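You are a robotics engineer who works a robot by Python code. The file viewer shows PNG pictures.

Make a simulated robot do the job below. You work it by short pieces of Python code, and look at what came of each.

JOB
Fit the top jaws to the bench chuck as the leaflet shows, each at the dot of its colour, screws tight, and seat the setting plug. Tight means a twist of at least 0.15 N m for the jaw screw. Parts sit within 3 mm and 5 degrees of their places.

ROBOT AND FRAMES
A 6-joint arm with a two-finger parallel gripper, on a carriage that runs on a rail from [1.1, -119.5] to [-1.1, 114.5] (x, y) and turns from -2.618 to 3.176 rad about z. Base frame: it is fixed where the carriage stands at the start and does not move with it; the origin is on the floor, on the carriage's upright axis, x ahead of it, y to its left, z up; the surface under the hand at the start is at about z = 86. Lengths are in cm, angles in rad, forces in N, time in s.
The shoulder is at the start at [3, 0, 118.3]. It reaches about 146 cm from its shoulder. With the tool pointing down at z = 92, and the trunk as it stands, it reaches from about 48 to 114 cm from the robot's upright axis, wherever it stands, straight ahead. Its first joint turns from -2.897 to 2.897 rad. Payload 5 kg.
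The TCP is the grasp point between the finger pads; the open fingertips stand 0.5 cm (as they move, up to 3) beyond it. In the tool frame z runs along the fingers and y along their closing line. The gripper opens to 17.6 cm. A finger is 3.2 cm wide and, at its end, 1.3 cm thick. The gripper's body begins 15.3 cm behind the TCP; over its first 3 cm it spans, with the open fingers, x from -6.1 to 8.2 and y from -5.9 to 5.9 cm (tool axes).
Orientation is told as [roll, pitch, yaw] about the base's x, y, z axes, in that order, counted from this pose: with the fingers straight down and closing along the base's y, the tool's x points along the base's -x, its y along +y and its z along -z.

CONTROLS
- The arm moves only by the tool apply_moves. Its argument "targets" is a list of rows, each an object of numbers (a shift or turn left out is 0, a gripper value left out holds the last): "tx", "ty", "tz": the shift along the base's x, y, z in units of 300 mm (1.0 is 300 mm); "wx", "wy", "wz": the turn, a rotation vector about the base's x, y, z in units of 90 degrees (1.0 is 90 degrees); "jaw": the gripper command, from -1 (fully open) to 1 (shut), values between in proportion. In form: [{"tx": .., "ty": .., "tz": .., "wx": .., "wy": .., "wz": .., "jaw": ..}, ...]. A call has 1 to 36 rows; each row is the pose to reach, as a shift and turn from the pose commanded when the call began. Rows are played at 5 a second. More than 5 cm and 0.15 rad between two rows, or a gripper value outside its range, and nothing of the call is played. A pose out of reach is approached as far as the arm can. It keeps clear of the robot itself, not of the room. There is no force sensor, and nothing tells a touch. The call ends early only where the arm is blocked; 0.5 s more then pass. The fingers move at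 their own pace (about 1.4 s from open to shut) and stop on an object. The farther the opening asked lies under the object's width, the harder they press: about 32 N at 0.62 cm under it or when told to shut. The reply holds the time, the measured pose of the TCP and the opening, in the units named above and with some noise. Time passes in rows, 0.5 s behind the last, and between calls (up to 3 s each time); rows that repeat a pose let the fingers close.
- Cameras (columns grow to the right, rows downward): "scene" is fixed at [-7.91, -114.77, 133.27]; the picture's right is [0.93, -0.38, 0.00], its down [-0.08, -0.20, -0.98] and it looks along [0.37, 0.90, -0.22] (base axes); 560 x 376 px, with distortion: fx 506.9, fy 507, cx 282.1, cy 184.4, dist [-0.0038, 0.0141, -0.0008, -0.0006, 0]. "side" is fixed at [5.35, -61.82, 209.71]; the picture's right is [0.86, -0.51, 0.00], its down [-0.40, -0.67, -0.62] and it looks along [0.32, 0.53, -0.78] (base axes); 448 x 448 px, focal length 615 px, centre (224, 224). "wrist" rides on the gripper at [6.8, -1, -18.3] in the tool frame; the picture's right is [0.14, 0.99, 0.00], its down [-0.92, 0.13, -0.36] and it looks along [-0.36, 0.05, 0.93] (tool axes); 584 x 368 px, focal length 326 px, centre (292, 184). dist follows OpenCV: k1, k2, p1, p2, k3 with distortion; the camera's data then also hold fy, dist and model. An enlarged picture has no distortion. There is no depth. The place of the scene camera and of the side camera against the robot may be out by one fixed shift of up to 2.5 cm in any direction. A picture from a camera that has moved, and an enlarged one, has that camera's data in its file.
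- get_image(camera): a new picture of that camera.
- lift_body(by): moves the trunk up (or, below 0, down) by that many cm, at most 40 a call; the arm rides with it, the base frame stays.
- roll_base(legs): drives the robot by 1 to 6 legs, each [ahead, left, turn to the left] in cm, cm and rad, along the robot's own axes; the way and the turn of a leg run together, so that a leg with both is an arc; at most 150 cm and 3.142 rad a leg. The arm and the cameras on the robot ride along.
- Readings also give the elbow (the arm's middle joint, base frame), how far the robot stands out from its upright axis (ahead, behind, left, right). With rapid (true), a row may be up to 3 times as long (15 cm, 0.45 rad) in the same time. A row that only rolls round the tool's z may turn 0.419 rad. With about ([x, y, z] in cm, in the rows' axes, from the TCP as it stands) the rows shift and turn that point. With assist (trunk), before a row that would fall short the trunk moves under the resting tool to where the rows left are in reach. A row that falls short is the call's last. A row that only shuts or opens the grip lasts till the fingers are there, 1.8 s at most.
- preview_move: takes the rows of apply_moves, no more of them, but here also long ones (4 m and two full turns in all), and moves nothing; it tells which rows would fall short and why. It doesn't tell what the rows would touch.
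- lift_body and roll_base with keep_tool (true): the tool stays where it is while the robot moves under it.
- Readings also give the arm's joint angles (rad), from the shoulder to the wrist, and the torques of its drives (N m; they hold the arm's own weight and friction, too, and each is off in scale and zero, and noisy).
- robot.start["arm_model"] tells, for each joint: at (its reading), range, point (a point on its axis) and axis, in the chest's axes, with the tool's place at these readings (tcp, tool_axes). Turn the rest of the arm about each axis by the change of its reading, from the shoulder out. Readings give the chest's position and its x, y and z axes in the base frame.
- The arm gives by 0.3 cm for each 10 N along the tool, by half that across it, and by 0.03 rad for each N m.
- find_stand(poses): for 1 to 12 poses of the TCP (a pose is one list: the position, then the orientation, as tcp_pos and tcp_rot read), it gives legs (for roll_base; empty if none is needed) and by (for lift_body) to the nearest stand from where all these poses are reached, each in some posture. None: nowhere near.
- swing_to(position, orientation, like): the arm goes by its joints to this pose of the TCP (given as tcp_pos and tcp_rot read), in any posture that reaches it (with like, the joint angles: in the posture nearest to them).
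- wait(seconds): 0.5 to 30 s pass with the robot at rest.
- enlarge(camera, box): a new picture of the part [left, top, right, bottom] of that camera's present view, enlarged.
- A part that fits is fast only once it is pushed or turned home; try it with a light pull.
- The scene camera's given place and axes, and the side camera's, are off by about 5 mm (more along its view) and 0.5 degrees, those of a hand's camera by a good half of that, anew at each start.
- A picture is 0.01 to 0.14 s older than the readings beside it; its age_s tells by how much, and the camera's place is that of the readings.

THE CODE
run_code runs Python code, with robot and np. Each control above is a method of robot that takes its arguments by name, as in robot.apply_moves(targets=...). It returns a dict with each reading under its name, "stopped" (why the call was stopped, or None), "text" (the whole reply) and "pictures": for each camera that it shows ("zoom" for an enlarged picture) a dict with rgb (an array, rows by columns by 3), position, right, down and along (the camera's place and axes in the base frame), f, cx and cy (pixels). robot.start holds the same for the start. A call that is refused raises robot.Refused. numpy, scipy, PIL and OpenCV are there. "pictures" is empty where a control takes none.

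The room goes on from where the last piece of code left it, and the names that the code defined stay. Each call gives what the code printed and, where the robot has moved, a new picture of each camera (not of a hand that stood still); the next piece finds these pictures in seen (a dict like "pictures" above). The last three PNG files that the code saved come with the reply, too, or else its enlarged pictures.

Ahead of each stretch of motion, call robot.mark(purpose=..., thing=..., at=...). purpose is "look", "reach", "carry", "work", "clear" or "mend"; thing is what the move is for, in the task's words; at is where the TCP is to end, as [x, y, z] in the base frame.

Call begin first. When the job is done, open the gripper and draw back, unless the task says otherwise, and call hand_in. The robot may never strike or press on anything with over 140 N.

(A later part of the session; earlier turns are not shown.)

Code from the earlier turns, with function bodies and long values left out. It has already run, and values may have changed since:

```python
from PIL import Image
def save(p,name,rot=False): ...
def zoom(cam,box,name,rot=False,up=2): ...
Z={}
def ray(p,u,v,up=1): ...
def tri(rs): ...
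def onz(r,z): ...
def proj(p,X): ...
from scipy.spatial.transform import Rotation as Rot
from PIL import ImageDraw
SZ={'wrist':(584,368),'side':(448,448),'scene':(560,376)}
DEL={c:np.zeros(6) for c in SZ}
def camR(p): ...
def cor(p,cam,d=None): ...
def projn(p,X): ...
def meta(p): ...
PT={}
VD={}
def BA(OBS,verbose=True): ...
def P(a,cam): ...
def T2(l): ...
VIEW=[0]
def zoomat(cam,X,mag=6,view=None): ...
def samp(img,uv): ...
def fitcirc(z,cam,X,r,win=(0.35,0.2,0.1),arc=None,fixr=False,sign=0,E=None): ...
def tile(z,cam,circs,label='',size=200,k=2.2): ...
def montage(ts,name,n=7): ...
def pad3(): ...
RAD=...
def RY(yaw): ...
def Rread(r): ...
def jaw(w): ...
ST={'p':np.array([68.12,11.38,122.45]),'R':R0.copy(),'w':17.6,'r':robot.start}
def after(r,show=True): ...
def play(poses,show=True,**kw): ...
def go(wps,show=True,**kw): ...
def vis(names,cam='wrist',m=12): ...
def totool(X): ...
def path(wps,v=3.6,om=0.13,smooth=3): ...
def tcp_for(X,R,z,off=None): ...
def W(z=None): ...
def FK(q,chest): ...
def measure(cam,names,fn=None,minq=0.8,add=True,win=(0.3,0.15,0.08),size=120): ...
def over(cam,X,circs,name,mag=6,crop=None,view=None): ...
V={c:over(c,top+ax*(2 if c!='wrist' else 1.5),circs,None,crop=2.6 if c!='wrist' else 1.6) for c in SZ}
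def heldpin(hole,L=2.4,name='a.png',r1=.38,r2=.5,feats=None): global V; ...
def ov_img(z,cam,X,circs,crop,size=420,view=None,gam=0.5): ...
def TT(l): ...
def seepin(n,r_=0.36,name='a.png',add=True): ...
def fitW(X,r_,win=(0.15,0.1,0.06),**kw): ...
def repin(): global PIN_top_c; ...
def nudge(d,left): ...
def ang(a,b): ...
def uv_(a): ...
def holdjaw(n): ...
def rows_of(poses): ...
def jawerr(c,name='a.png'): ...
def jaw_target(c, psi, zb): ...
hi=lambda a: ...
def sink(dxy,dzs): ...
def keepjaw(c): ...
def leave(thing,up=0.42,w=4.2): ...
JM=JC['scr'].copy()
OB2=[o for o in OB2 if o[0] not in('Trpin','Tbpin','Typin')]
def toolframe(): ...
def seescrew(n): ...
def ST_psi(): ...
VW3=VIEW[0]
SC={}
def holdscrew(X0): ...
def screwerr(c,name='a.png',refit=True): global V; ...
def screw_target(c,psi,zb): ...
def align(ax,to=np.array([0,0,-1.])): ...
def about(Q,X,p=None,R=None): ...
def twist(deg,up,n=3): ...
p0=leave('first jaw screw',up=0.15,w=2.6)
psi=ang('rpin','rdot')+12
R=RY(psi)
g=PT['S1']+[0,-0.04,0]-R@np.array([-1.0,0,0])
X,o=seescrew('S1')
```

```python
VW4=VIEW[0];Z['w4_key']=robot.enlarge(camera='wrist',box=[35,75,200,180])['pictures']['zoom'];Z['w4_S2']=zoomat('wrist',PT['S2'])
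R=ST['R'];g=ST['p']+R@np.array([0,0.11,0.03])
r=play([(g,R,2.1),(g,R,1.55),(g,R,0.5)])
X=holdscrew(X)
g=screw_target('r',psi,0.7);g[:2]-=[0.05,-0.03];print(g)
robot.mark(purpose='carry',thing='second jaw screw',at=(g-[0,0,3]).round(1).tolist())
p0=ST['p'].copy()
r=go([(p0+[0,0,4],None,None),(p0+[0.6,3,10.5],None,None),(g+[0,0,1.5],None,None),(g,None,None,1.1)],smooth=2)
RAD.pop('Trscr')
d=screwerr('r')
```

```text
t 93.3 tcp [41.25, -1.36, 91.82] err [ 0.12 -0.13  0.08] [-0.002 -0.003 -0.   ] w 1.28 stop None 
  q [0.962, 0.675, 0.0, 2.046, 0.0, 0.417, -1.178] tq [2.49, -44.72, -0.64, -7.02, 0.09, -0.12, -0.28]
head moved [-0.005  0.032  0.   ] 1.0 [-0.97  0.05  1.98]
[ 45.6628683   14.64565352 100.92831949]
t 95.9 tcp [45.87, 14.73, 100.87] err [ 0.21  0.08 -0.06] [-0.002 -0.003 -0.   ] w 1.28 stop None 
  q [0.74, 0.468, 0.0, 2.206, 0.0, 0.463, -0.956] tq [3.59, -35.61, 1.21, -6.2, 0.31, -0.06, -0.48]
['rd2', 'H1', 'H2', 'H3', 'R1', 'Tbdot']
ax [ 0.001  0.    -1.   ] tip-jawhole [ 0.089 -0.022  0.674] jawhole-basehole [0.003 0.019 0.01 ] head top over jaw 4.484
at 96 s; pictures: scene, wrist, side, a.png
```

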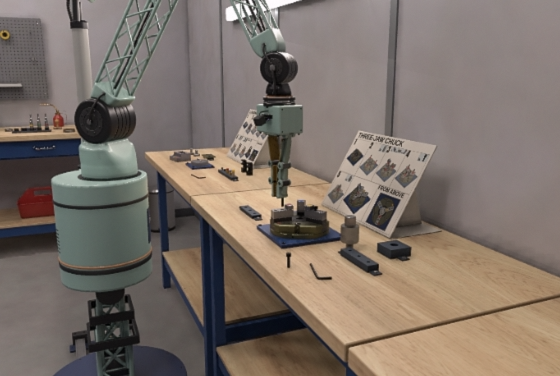

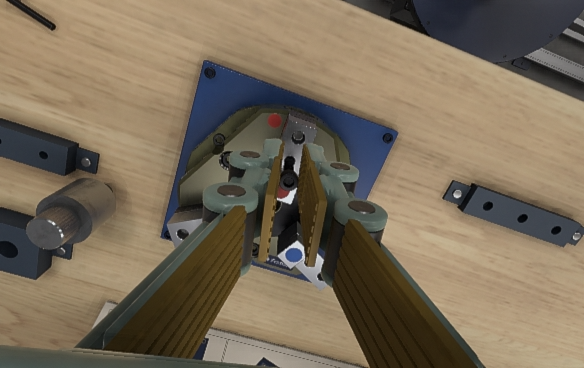

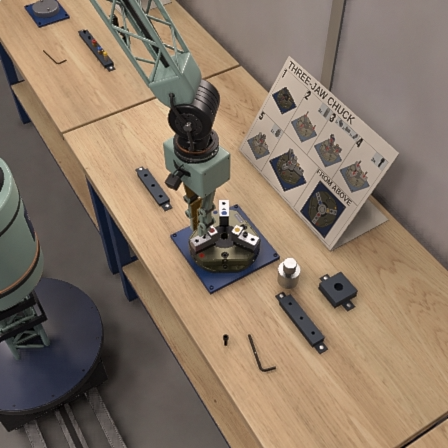

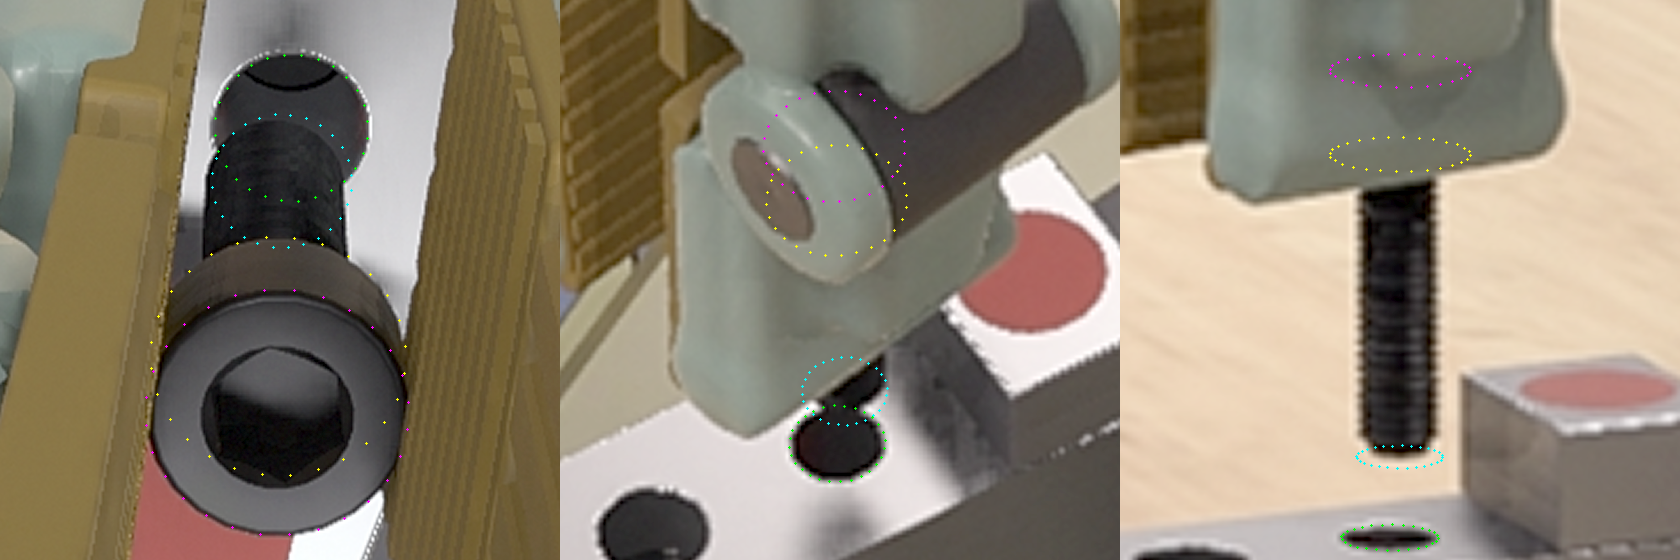

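```python
def retip(c,wuv,cuv):
    pc,Rc=toolframe();top=pc+Rc@SC['top']
    tip,e=tri([V['wrist'][1](*wuv),V['scene'][1](*cuv)]);d=tip-PT['T'+c+'scr']
    d0=(top-pc)/np.linalg.norm(top-pc);top2=pc+d0*((tip[2]+3.6-pc[2])/d0[2]);ax=(tip-top2)/np.linalg.norm(tip-top2)
    print(e,'tip-hole',d.round(3),'ax',ax.round(3),'top shift',(top2-top).round(2))
    SC['top']=Rc.T@(top2-pc);SC['ax']=Rc.T@ax;return tip,ax,d
tip,ax,d=retip('r',(276,186),(278,440))
p1,R1=about(align(ax),tip) if np.hypot(*ax[:2])>0.01 else (ST['p'].copy(),ST['R'])
p1=p1-[.75*d[0],.75*d[1],0]
r=play([(p1+[0,0,-dz],R1,0.5) for dz in(0.2,0.45,0.7,0.95,1.2)])
d=screwerr('r')
```

```text
[0.01, 0.01] tip-hole [ 0.062 -0.061  0.952] ax [ 0.001 -0.008 -1.   ] top shift [-0.03 -0.01  0.08]
t 97.2 tcp [45.73, 14.56, 99.9] err [ 0.11 -0.13  0.17] [-0.002 -0.003 -0.   ] w 1.28 stop None 
  q [0.74, 0.483, 0.0, 2.217, -0.002, 0.438, -0.956] tq [1.73, -37.55, -1.35, -8.02, 0.04, -0.4, -0.36]
['rd2', 'H1', 'H2', 'H3', 'R1', 'Tbdot', 'Tbscr']
ax [ 0.001 -0.008 -1.   ] tip-jawhole [-0.053 -0.013 -0.391] jawhole-basehole [0.003 0.02  0.008] head top over jaw 3.417
at 97 s; pictures: scene, wrist, side, a.png
```

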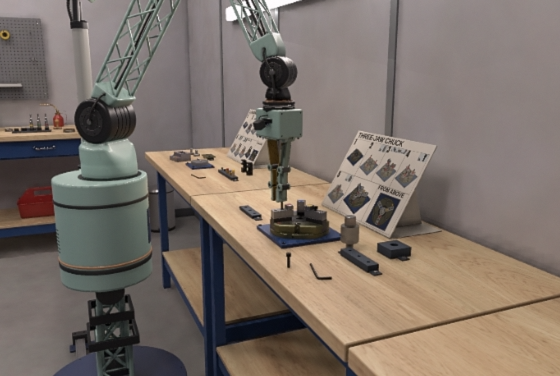

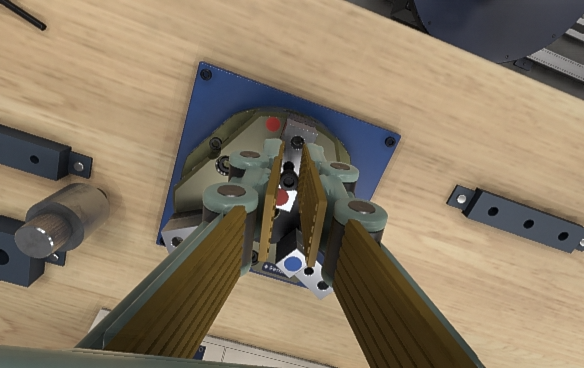

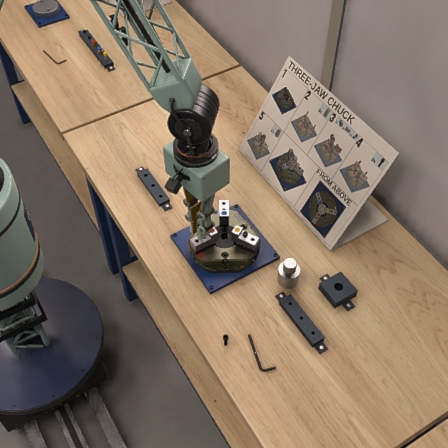

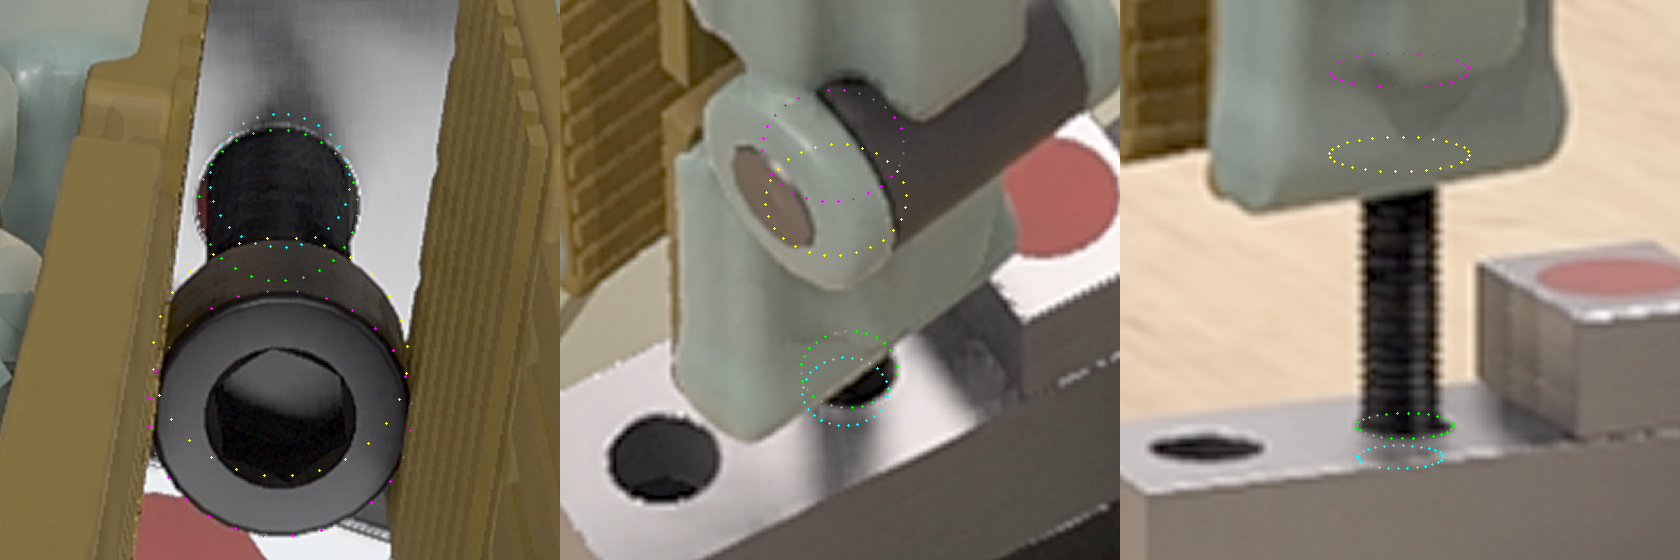

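```python
r=sink([0.03,0],(0.4,0.9,1.4,1.8,2.1,2.3))
d=screwerr('r')
```

```text
t 98.7 tcp [45.78, 14.58, 97.49] err [ 0.13 -0.11  0.06] [-0.002 -0.003 -0.   ] w 1.28 stop None 
  q [0.74, 0.518, 0.0, 2.227, -0.002, 0.393, -0.955] tq [2.11, -35.88, 0.07, -2.76, 0.44, 0.42, -0.22]
['rd2', 'H2', 'H3', 'R1', 'Tbdot', 'Tbscr']
ax [ 0.001 -0.009 -1.   ] tip-jawhole [ 0.007 -0.044 -2.59 ] jawhole-basehole [0.002 0.021 0.006] head top over jaw 1.217
at 99 s; pictures: scene, wrist, side, a.png
```

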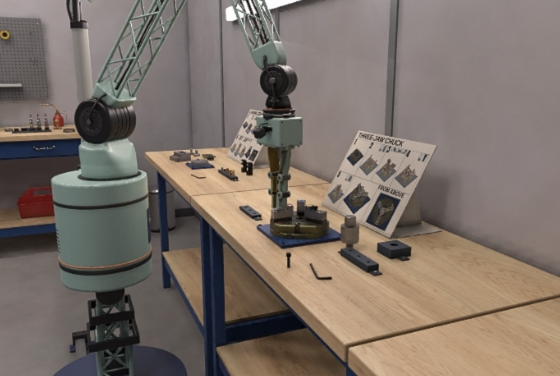

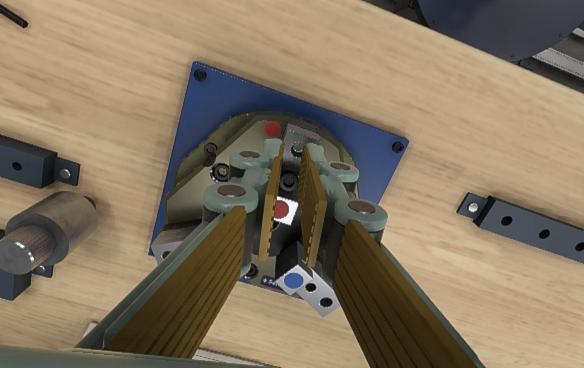

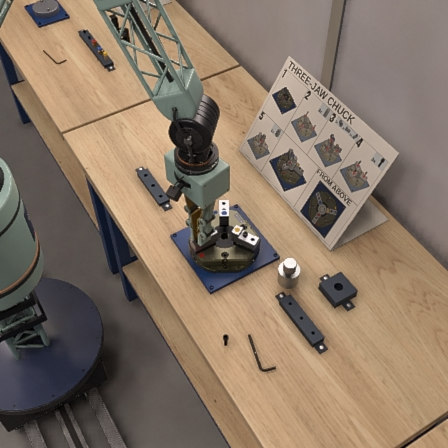

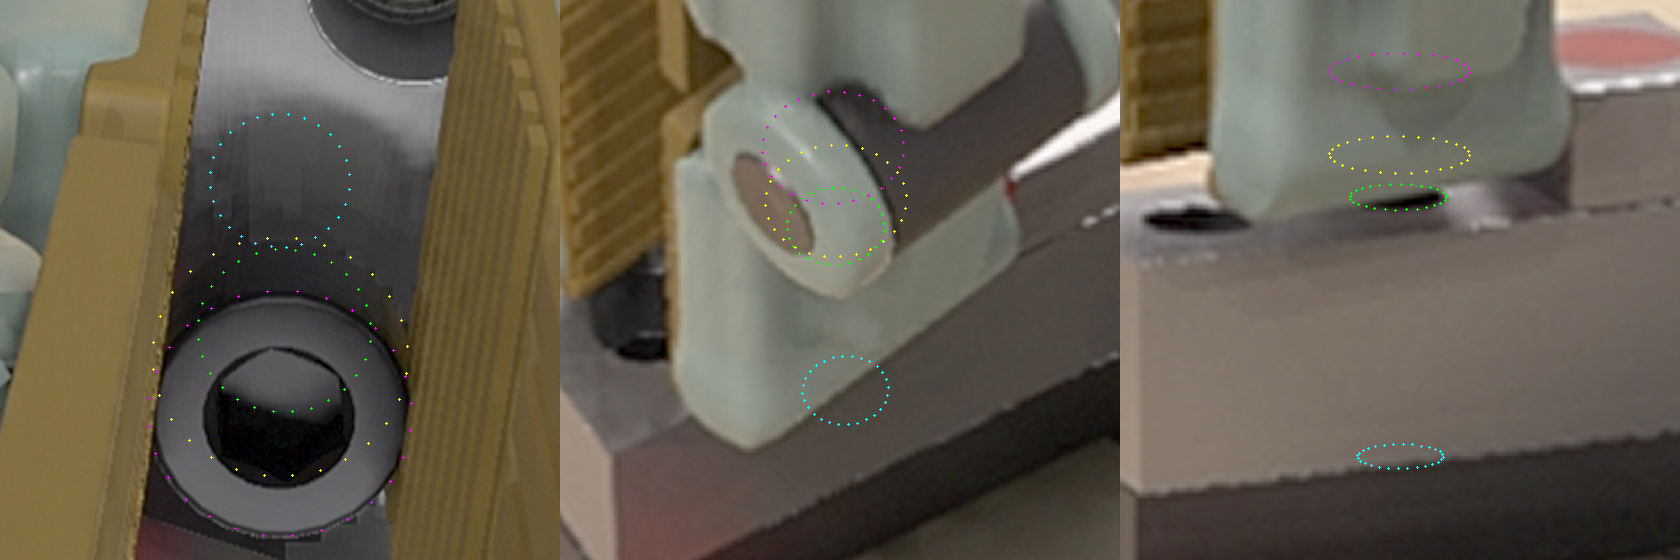

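```python
robot.mark(purpose='work',thing='second jaw screw',at=ST['p'].round(1).tolist())
r=twist(28,-0.3,4)
d=screwerr('r',name='b.png')
p0=leave('second jaw screw',up=0.3,w=2.6)
psi=ang('bpin','bdot')+180+12;R=RY(psi)
g=PT['S2']+[0,-0.04,0]-R@np.array([1.0,0,0]);g[2]=89.87+1.9;g[:2]-=[0.07,-0.08]
robot.mark(purpose='reach',thing='third jaw screw',at=g.round(1).tolist())
r=go([(p0+[0,0,3],None,None),([g[0]+.3,g[1]+.8,98],R,None),([g[0],g[1],95],None,None),(g,None,None,1.5)],smooth=2,om=0.145)
X,o=seescrew('S2')
```

```text
t 100.0 tcp [45.71, 15.17, 97.58] err [0.05 0.02 0.45] [-0.001 -0.007  0.005] w 1.28 stop None 
  q [0.737, 0.517, 0.0, 2.234, 0.01, 0.384, -0.478] tq [0.72, -31.32, 0.05, -6.04, 0.25, -0.69, -0.18]
['H3', 'R1', 'R2', 'Trdot', 'Tydot']
ax [ 0.004 -0.006 -1.   ] tip-jawhole [ 0.021 -0.045 -2.627] jawhole-basehole [0.003 0.02  0.007] head top over jaw 1.18
t 104.4 tcp [39.36, -7.02, 91.79] err [0.22 0.17 0.02] [ 0.003 -0.003  0.001] w 2.6 stop None 
  q [1.031, 0.707, 0.0, 1.951, 0.007, 0.485, -2.306] tq [3.9, -47.53, -0.55, -7.44, -0.02, -0.19, -0.19]
['R1', 'R2']
head [38.82 -8.25 89.89] 1.0 in tool vs mid [1.14 0.06 1.05] [1.34 0.15 1.89]
at 104 s; pictures: scene, wrist, side, b.png, a.png
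```

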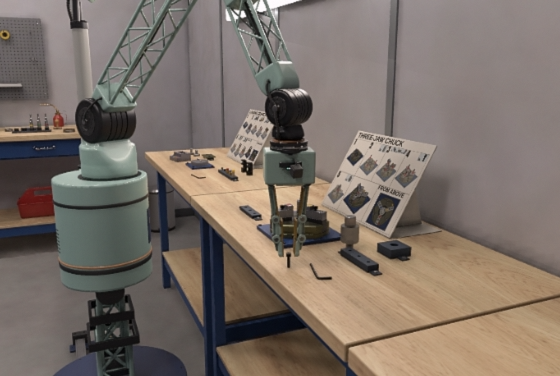

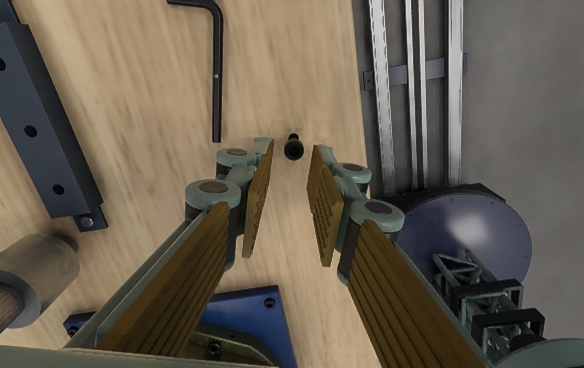

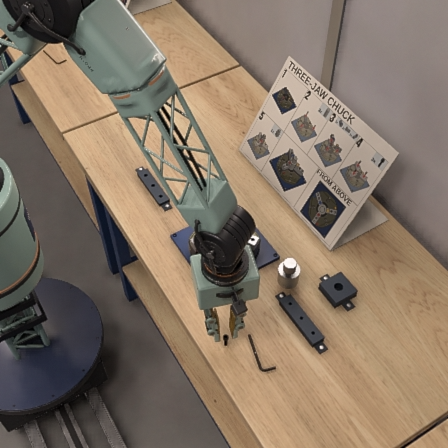

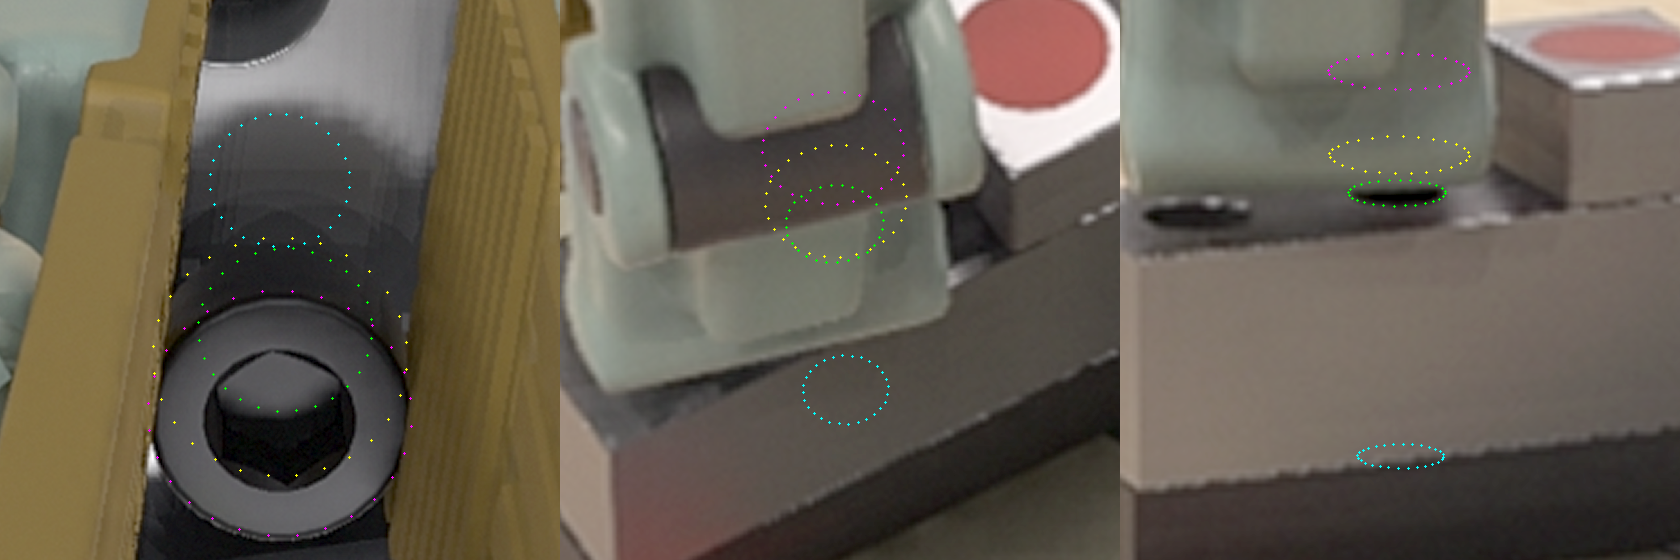

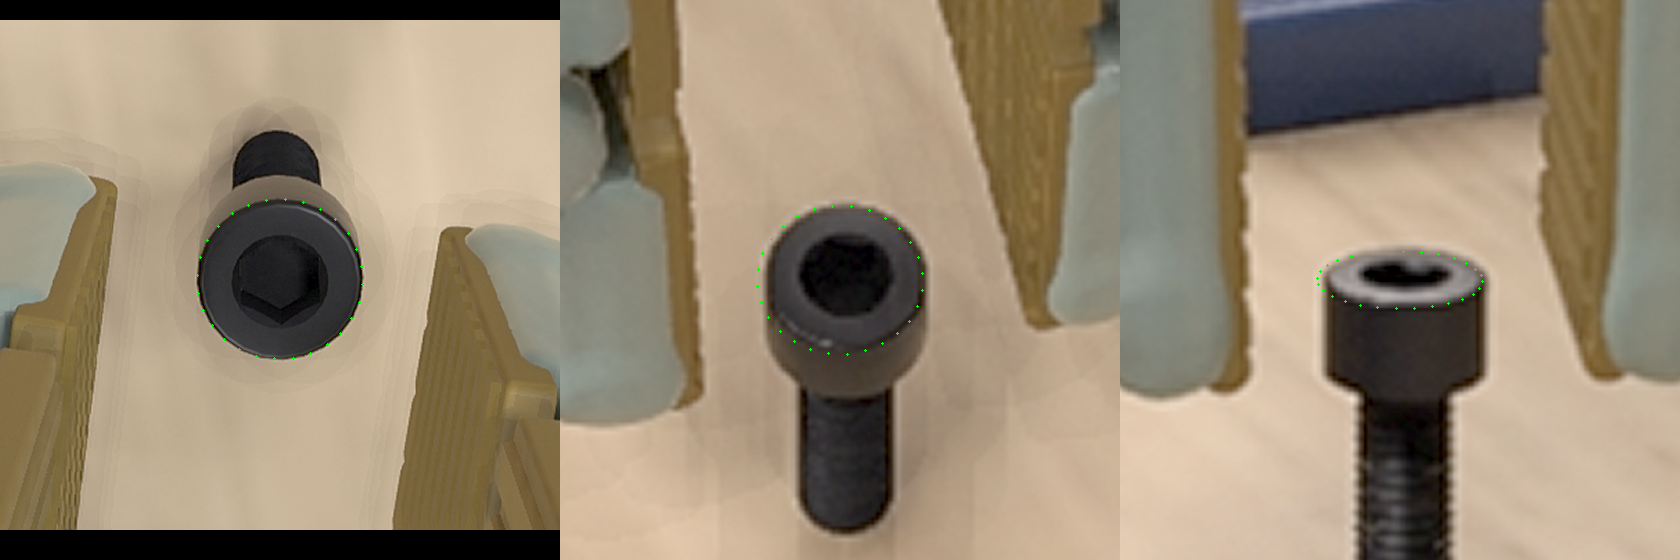

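```python
VW5=VIEW[0];Z['w5_key']=robot.enlarge(camera='wrist',box=[100,0,340,150])['pictures']['zoom']
R=ST['R'];g=ST['p']+R@np.array([0.08,0.04,0.0])
r=play([(g,R,2.1),(g,R,1.55),(g,R,0.5)])
X=holdscrew(X)
g=screw_target('b',psi,0.6);g[:2]-=[0.05,0.0];print(g)
robot.mark(purpose='carry',thing='third jaw screw',at=(g-[0,0,3]).round(1).tolist())
p0=ST['p'].copy()
r=go([(p0+[0,0,4],None,None),(p0+[3,6,11.5],None,None),(g+[0,0,2.5],None,None),(g,None,None,1.2)],smooth=2)
RAD.pop('Tbscr')
d=screwerr('b')
```

```text
t 106.1 tcp [39.22, -7.16, 92.09] err [0.14 0.1  0.32] [ 0.    -0.003  0.004] w 1.16 stop None 
  q [1.033, 0.705, 0.0, 1.951, 0.005, 0.483, -2.306] tq [3.03, -43.19, -0.94, -7.36, -0.08, -0.69, 0.05]
head moved [ 0.114 -0.024  0.   ] 1.0 [ 1.15 -0.05  2.2 ]
[ 55.37523855  20.82906103 100.8431124 ]
t 109.7 tcp [55.36, 20.86, 100.86] err [-0.02  0.03  0.02] [ 0.003  0.002 -0.   ] w 1.16 stop None 
  q [0.562, 0.508, 0.0, 2.119, 0.0, 0.518, -1.831] tq [2.02, -38.68, 0.43, -8.34, 0.24, -0.14, -0.29]
['rd2', 'Trdot', 'Tydot']
ax [-0.006  0.002 -1.   ] tip-jawhole [-0.075 -0.001  0.467] jawhole-basehole [ 0.055  0.046 -0.005] head top over jaw 4.262
at 110 s; pictures: scene, wrist, side, a.png
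```

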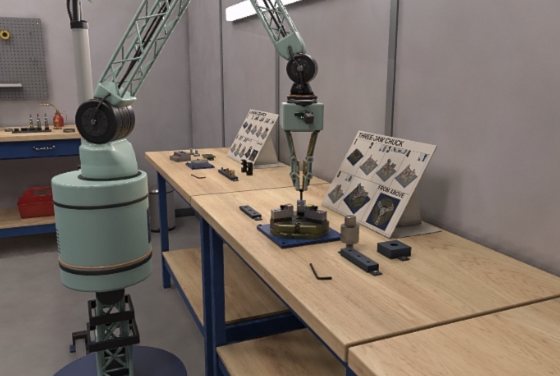

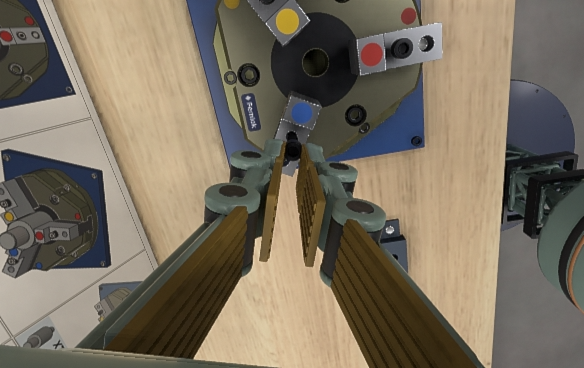

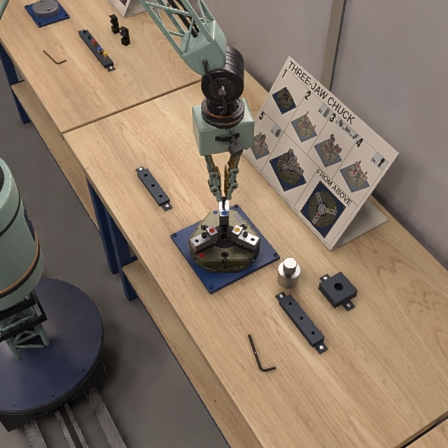

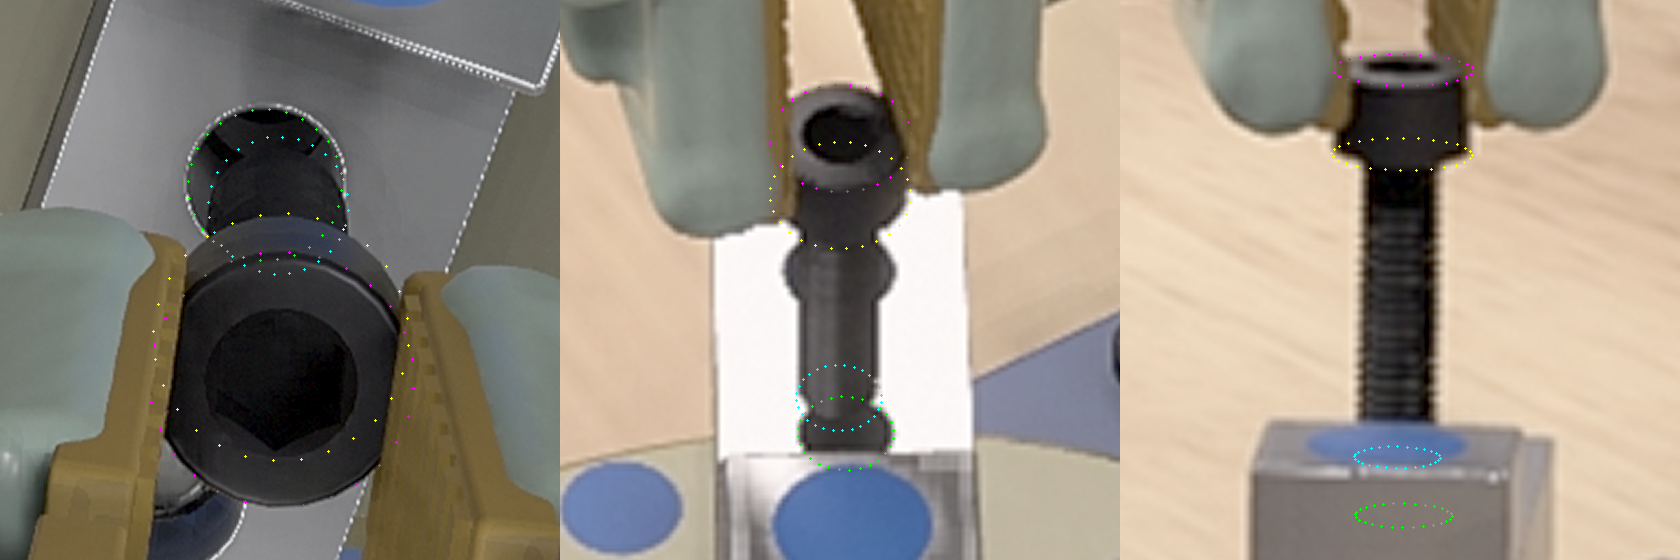

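```python
r=sink([0.04,-0.04],(0.2,0.45,0.7,0.95,1.15))
d=screwerr('b')
```

```text
t 111.1 tcp [55.52, 20.96, 99.79] err [0.1  0.17 0.1 ] [ 0.     0.001 -0.   ] w 1.16 stop None 
  q [0.562, 0.524, 0.0, 2.124, 0.0, 0.497, -1.831] tq [2.85, -38.28, -1.71, -7.65, 0.37, -0.19, -0.6]
['rd2', 'Trdot', 'Tbdot', 'Tydot']
ax [-0.005  0.    -1.   ] tip-jawhole [-0.017 -0.025 -0.596] jawhole-basehole [ 0.055  0.048 -0.006] head top over jaw 3.198
at 111 s; pictures: scene, wrist, side, a.png
```

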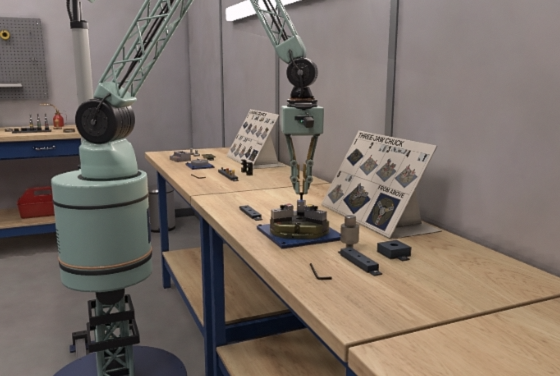

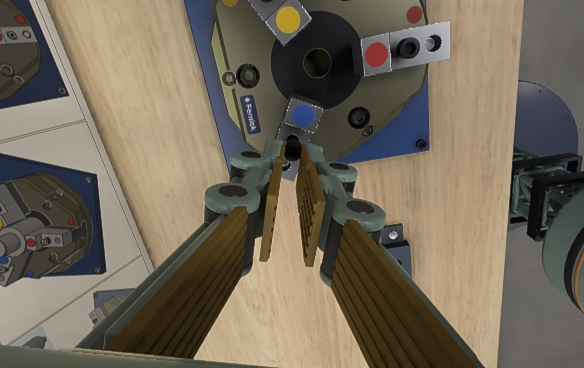

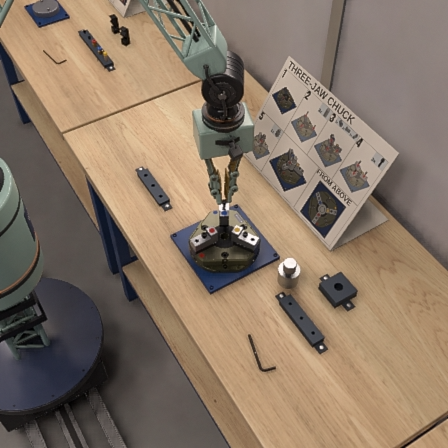

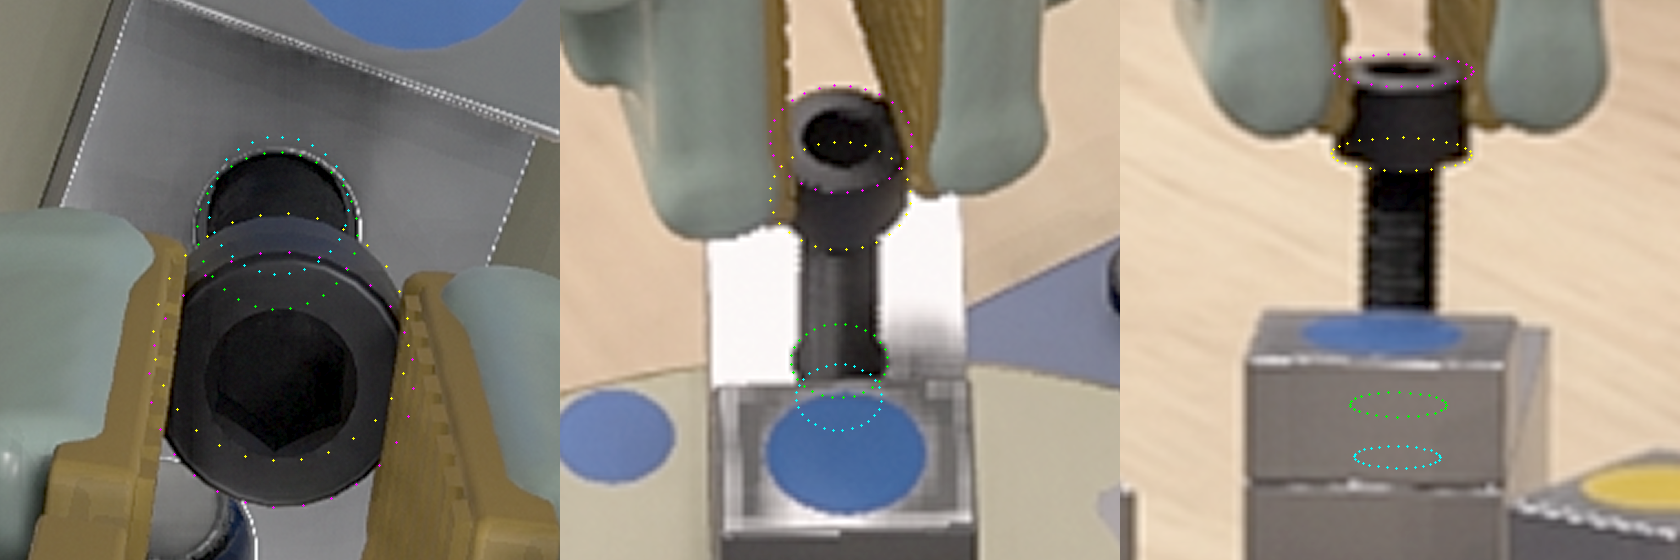

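```python
r=sink([-0.02,-0.02],(0.4,0.9,1.4,1.8,2.1))
d=screwerr('b',name='b.png')
pc,Rc=toolframe()
if (pc+Rc@SC['top'])[2]-94.38<1.4:
    robot.mark(purpose='work',thing='third jaw screw',at=ST['p'].round(1).tolist())
    r=twist(28,-0.2,4)
    d=screwerr('b')
```

```text
t 112.3 tcp [55.41, 20.87, 97.85] err [0.01 0.1  0.26] [-0.    -0.001  0.001] w 1.16 stop None 
  q [0.562, 0.55, 0.0, 2.135, 0.0, 0.457, -1.829] tq [3.93, -36.65, -0.46, -7.29, 0.11, -0.36, -0.35]
['rd2', 'Trdot', 'Tbdot', 'Tydot']
ax [-0.004 -0.    -1.   ] tip-jawhole [-0.065 -0.065 -2.508] jawhole-basehole [ 0.058  0.05  -0.011] head top over jaw 1.281
t 113.5 tcp [55.89, 20.57, 97.75] err [0.01 0.1  0.36] [ 0.001  0.004 -0.001] w 1.16 stop None 
  q [0.562, 0.557, 0.0, 2.121, -0.007, 0.469, -1.33] tq [4.47, -33.96, 0.9, -7.86, 0.24, -1.58, -1.12]
['yd2', 'H1', 'H2', 'H3', 'Trdot', 'Tbdot', 'Tydot']
ax [-0.009  0.001 -1.   ] tip-jawhole [-0.084 -0.057 -2.547] jawhole-basehole [ 0.061  0.054 -0.017] head top over jaw 1.236
at 113 s; pictures: scene, wrist, side, b.png, a.png
```

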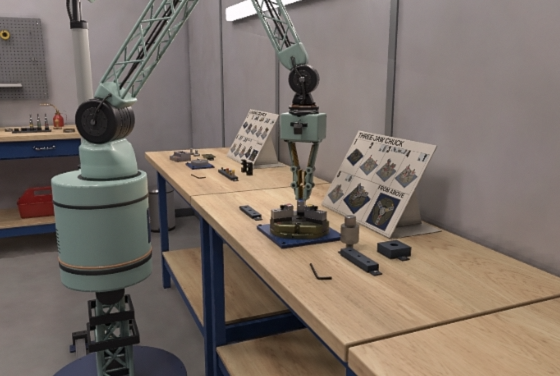

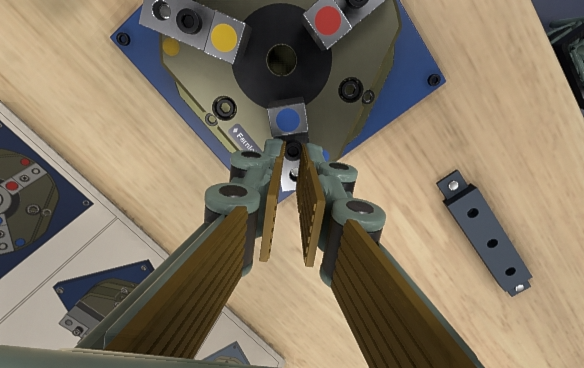

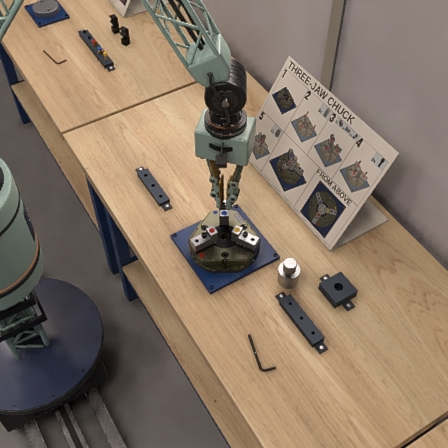

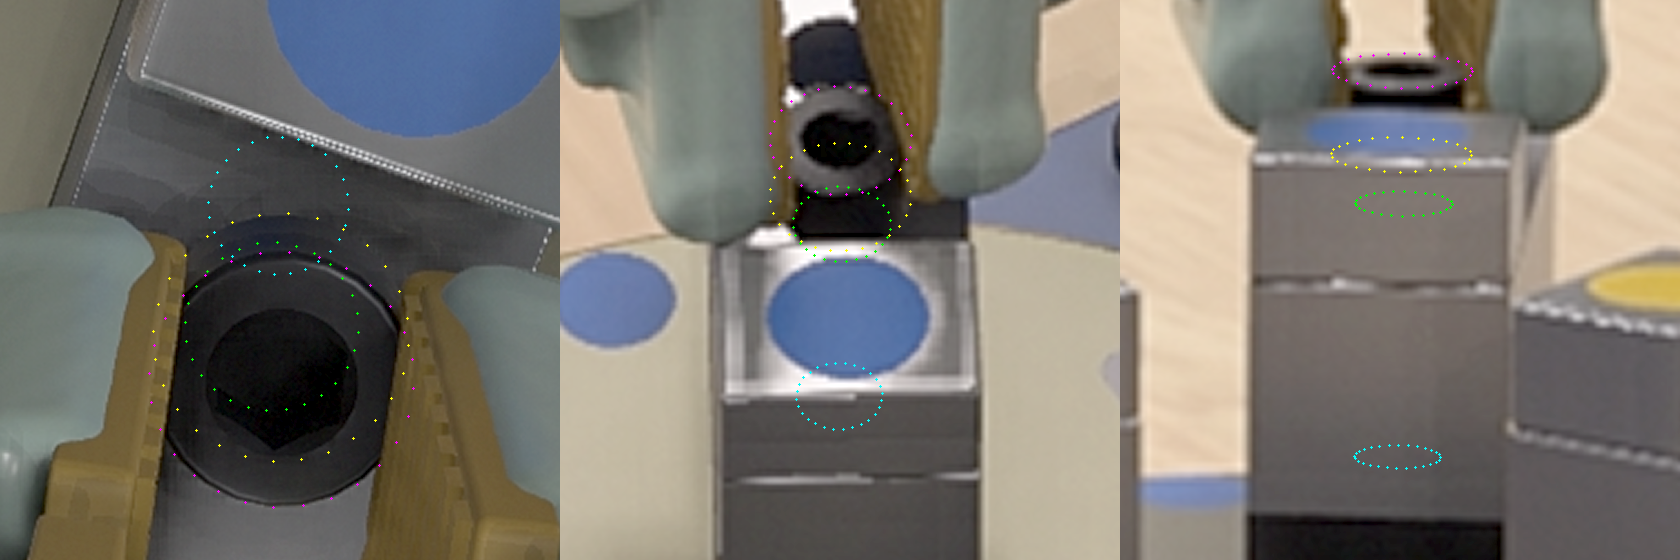

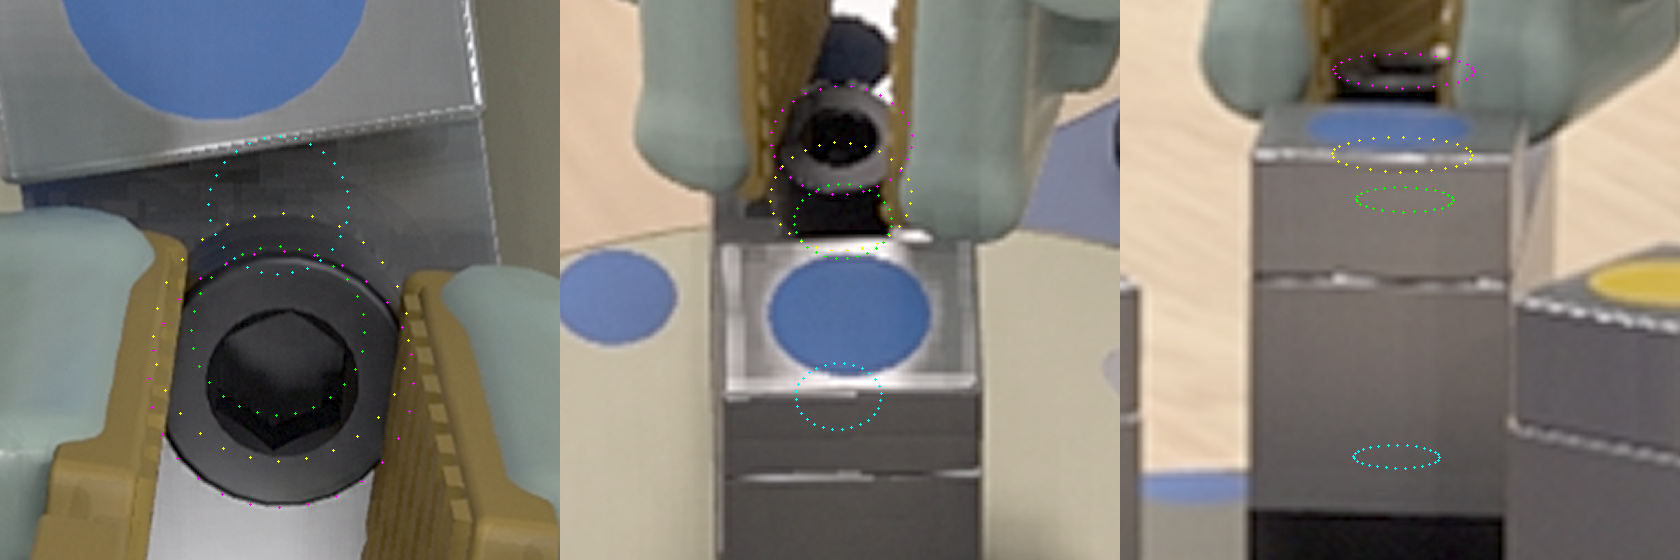

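```python
def rect(z,cam,view,x0,x1,y0,y1,zz,ppc=60):
    p=cor(z,cam,DEL[cam]+(VD[view] if cam=='wrist' else 0))
    xs=np.arange(x0,x1,1/ppc);ys=np.arange(y1,y0,-1/ppc);G=np.stack(np.meshgrid(xs,ys)+[np.full((len(ys),len(xs)),zz)] if isinstance(np.meshgrid(xs,ys),list) else list(np.meshgrid(xs,ys))+[np.full((len(ys),len(xs)),zz)],-1)
    uv=projn(p,G.reshape(-1,3)).reshape(len(ys),len(xs),2);im=samp(np.asarray(z['rgb'],float),uv)
    im=Image.fromarray((255*(im/255)**.6).astype(np.uint8));d=ImageDraw.Draw(im)
    for x in range(int(np.ceil(x0)),int(x1)+1):
        for y in range(int(np.ceil(y0)),int(y1)+1):
            u,v=(x-x0)*ppc,(y1-y)*ppc;d.ellipse([u-1,v-1,u+1,v+1],fill=(0,255,0))
    return im
ims=[rect(Z[k],c,v,40.5,46.5,-19.5,-8,86.34) for k,c,v in(('w3_key','wrist',VW3),('w4_key','wrist',VW4),('w5_key','wrist',VW5),('s_key','side',0))]
M=Image.new('RGB',(sum(i.size[0] for i in ims),ims[0].size[1]))
for i,im in enumerate(ims): M.paste(im,(i*ims[0].size[0],0))
M.save('a.png')
print(PT['R1'],PT['R2'],PT['R3'])
# screw heads
ts=[]
for c in 'yr':
    X=PT[c+'scr']+[0,0,3.42]
    for cam in SZ: ts.append(over(cam,X,[(X,.65),(X,.375)],None,crop=1.6)[0].resize((280,280)))
montage(ts,'b.png',6)
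```

```text
[56.51844303 -7.68916463 88.03549923] [ 56.55780751 -12.09148652  88.03839963] [ 56.60276627 -16.49429253  88.03975254]
Traceback (most recent call last):
  File "code63", line 20, in <module>
    for cam in SZ: ts.append(over(cam,X,[(X,.65),(X,.375)],None,crop=1.6)[0].resize((280,280)))
                             ~~~~^^^^^^^^^^^^^^^^^^^^^^^^^^^^^^^^^^^^^^^^
  File "code22", line 25, in over
    im=Image.fromarray(np.asarray(z['rgb']).astype(np.uint8)).transform((size,size),Image.EXTENT,(c[0]-s,c[1]-s,c[0]+s,c[1]+s),Image.BICUBIC)
                                  ~^^^^^^^
TypeError: 'NoneType' object is not subscriptable
at 113 s; pictures: a.png
```

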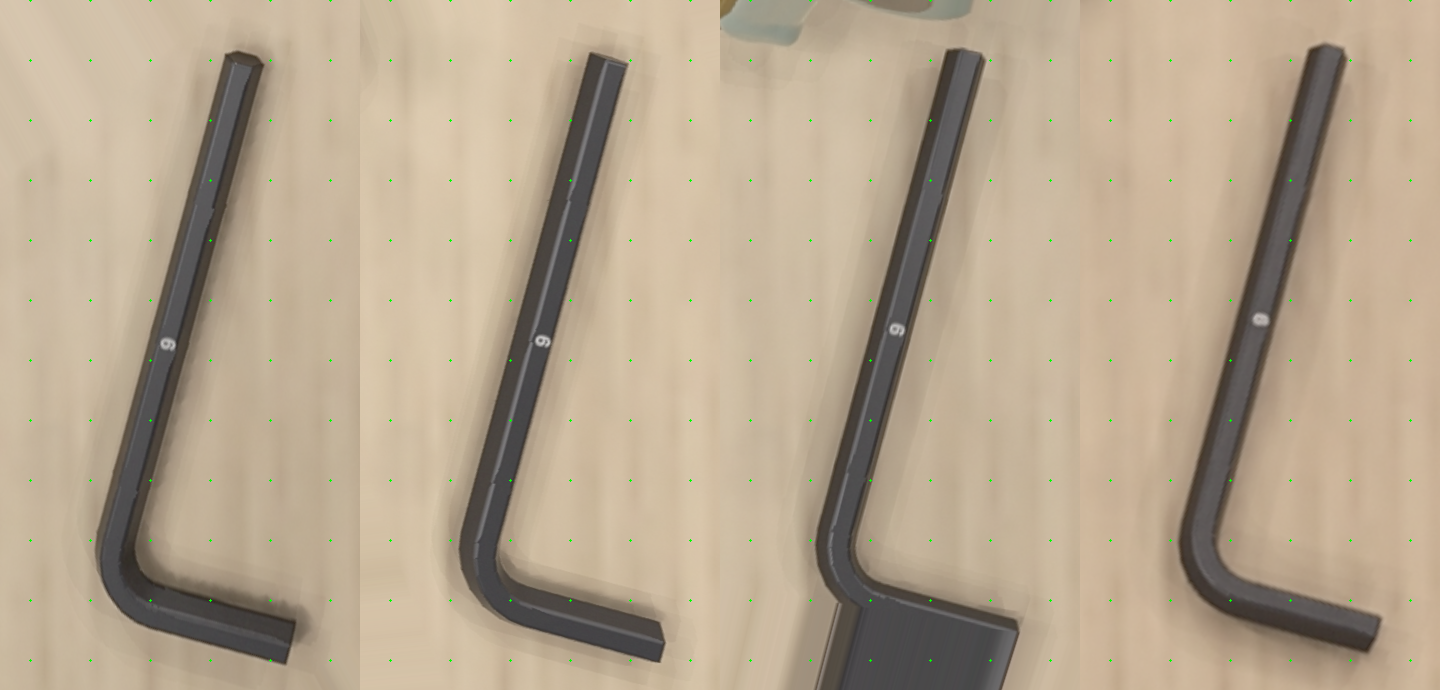

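```python
AX={'y':ang('ypin','ydot')-180,'b':ang('bpin','bdot')+180,'r':ang('rpin','rdot')};OFF={'y':1.0,'b':1.0,'r':-1.0}
def spose(c,A,deg,ztop):
    R=RY(AX[c]+deg);return np.array([A[0],A[1],ztop])-R@np.array([OFF[c],0,1.93]),R
def headz(c,z0,name='a.png'):
    o=measure('wrist',vis(RAD));BA(OB2,False)
    X=np.array([*PT[c+'scr'][:2],z0])
    z=zoomat('side',X);Y,rr,q=fitcirc(z,'side',X,0.375,(0.15,0.08,0.05),sign=1)
    Yw,rw,qw=fitW(X,0.375,(0.15,0.08,0.05),sign=1)
    pw=W();p=cor(z,'side')
    T,e=tri([ray(p,*projn(p,Y)[0]),(pw['position'],(Yw-pw['position'])/np.linalg.norm(Yw-pw['position']))])
    pc,Rc=toolframe();o=ST['R'].T@(T-(pc+Rc@JM))+[-0.05,0,1.1]
    print('side q',round(q,2),round(rr,3),'wrist q',round(qw,2),round(rw,3),'top',T.round(3),e,'over jaw',round(T[2]-PT[c+'scr'][2]-2.2,3),'in tool',o.round(2))
    global V
    V={cam:over(cam,X,[(T,.375),(T,.65)],None,crop=2.0) for cam in SZ};montage([V[k][0].resize((420,420)) for k in SZ],name,3)
    return T,o
A=np.array([54.96,19.70]);zt=95.6
robot.mark(purpose='work',thing='blue jaw screw',at=spose('b',A,-21,zt)[0].round(1).tolist())
ps=[(ST['p']+[0,0,.2],ST['R'],ST['w']),(ST['p']+[0,0,.2],ST['R'],2.0)]+[spose('b',A,a,zt)+(2.0,) for a in np.linspace(-16,21,6)[1:]]
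r=play(ps)
T,o=headz('b',95.6)
```

```text
t 115.5 tcp [55.15, 20.78, 97.63] err [0.04 0.09 0.1 ] [-0.     0.005  0.002] w 1.95 stop None 
  q [0.565, 0.553, 0.0, 2.138, -0.005, 0.454, -1.984] tq [2.96, -40.11, 0.54, -6.49, 0.07, -0.31, -0.44]
side q 0.89 0.349 wrist q 0.78 0.367 top [55.056 19.766 95.691] [0.0, 0.0] over jaw 1.246 in tool [ 0.83 -0.04  1.99]
at 115 s; pictures: scene, wrist, side, a.png
```

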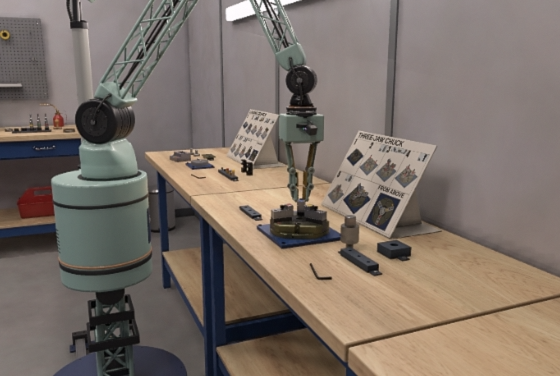

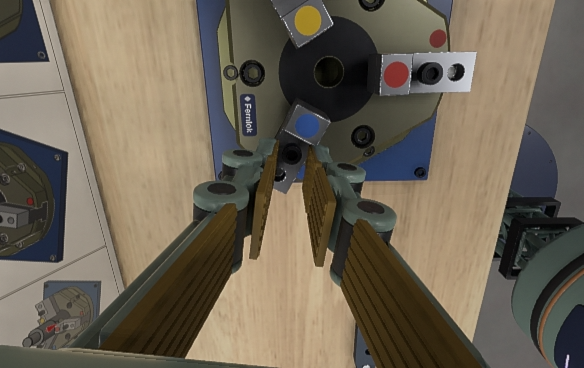

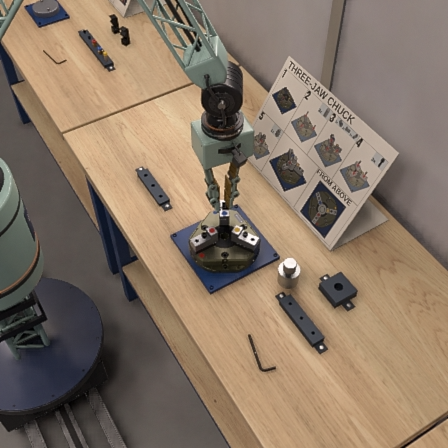

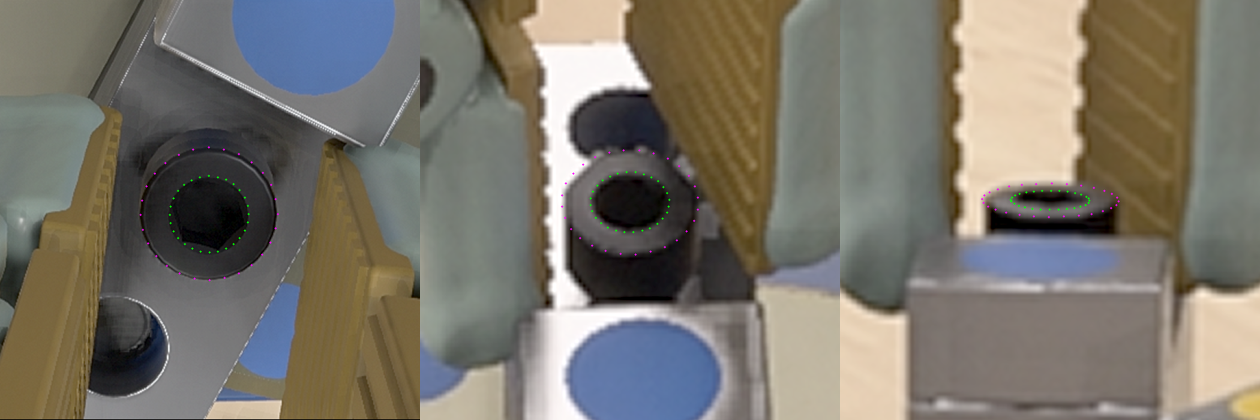

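```python
A=A+0.1*uv_(AX['b'])+[0,0,0] if len(A)==3 else A+0.1*uv_(AX['b'])[:2]
def stroke(c,A,zt,dz=0.055,amp=21,back=True,n=5):
    p,R=spose(c,A,amp,zt);ps=[(p,R,0.5)]
    for i in range(1,n+1): ps.append(spose(c,A,amp-2*amp*i/n,zt-dz*i/n)+(0.5,))
    if back:
        ps.append(spose(c,A,-amp,zt-dz)+(2.0,))
        for i in range(1,n+1): ps.append(spose(c,A,-amp+2*amp*i/n,zt-dz)+(2.0,))
    return ps
zt=95.55
r=play([spose('b',A,21,zt)+(2.0,)]+stroke('b',A,zt,amp=21,back=False,n=5))
T,o=headz('b',95.62)
```

```text
t 117.5 tcp [55.86, 20.43, 97.35] err [ 0.08  0.01 -0.08] [ 0.002 -0.001  0.005] w 1.26 stop None 
  q [0.565, 0.56, 0.0, 2.124, 0.003, 0.457, -1.262] tq [2.79, -37.86, -0.95, -5.79, 0.15, 0.9, -0.26]
side q 0.74 0.326 wrist q 0.96 0.377 top [55.073 19.777 95.607] [0.0, 0.0] over jaw 1.174 in tool [0.92 0.   1.85]
at 118 s; pictures: scene, wrist, side, a.png
```

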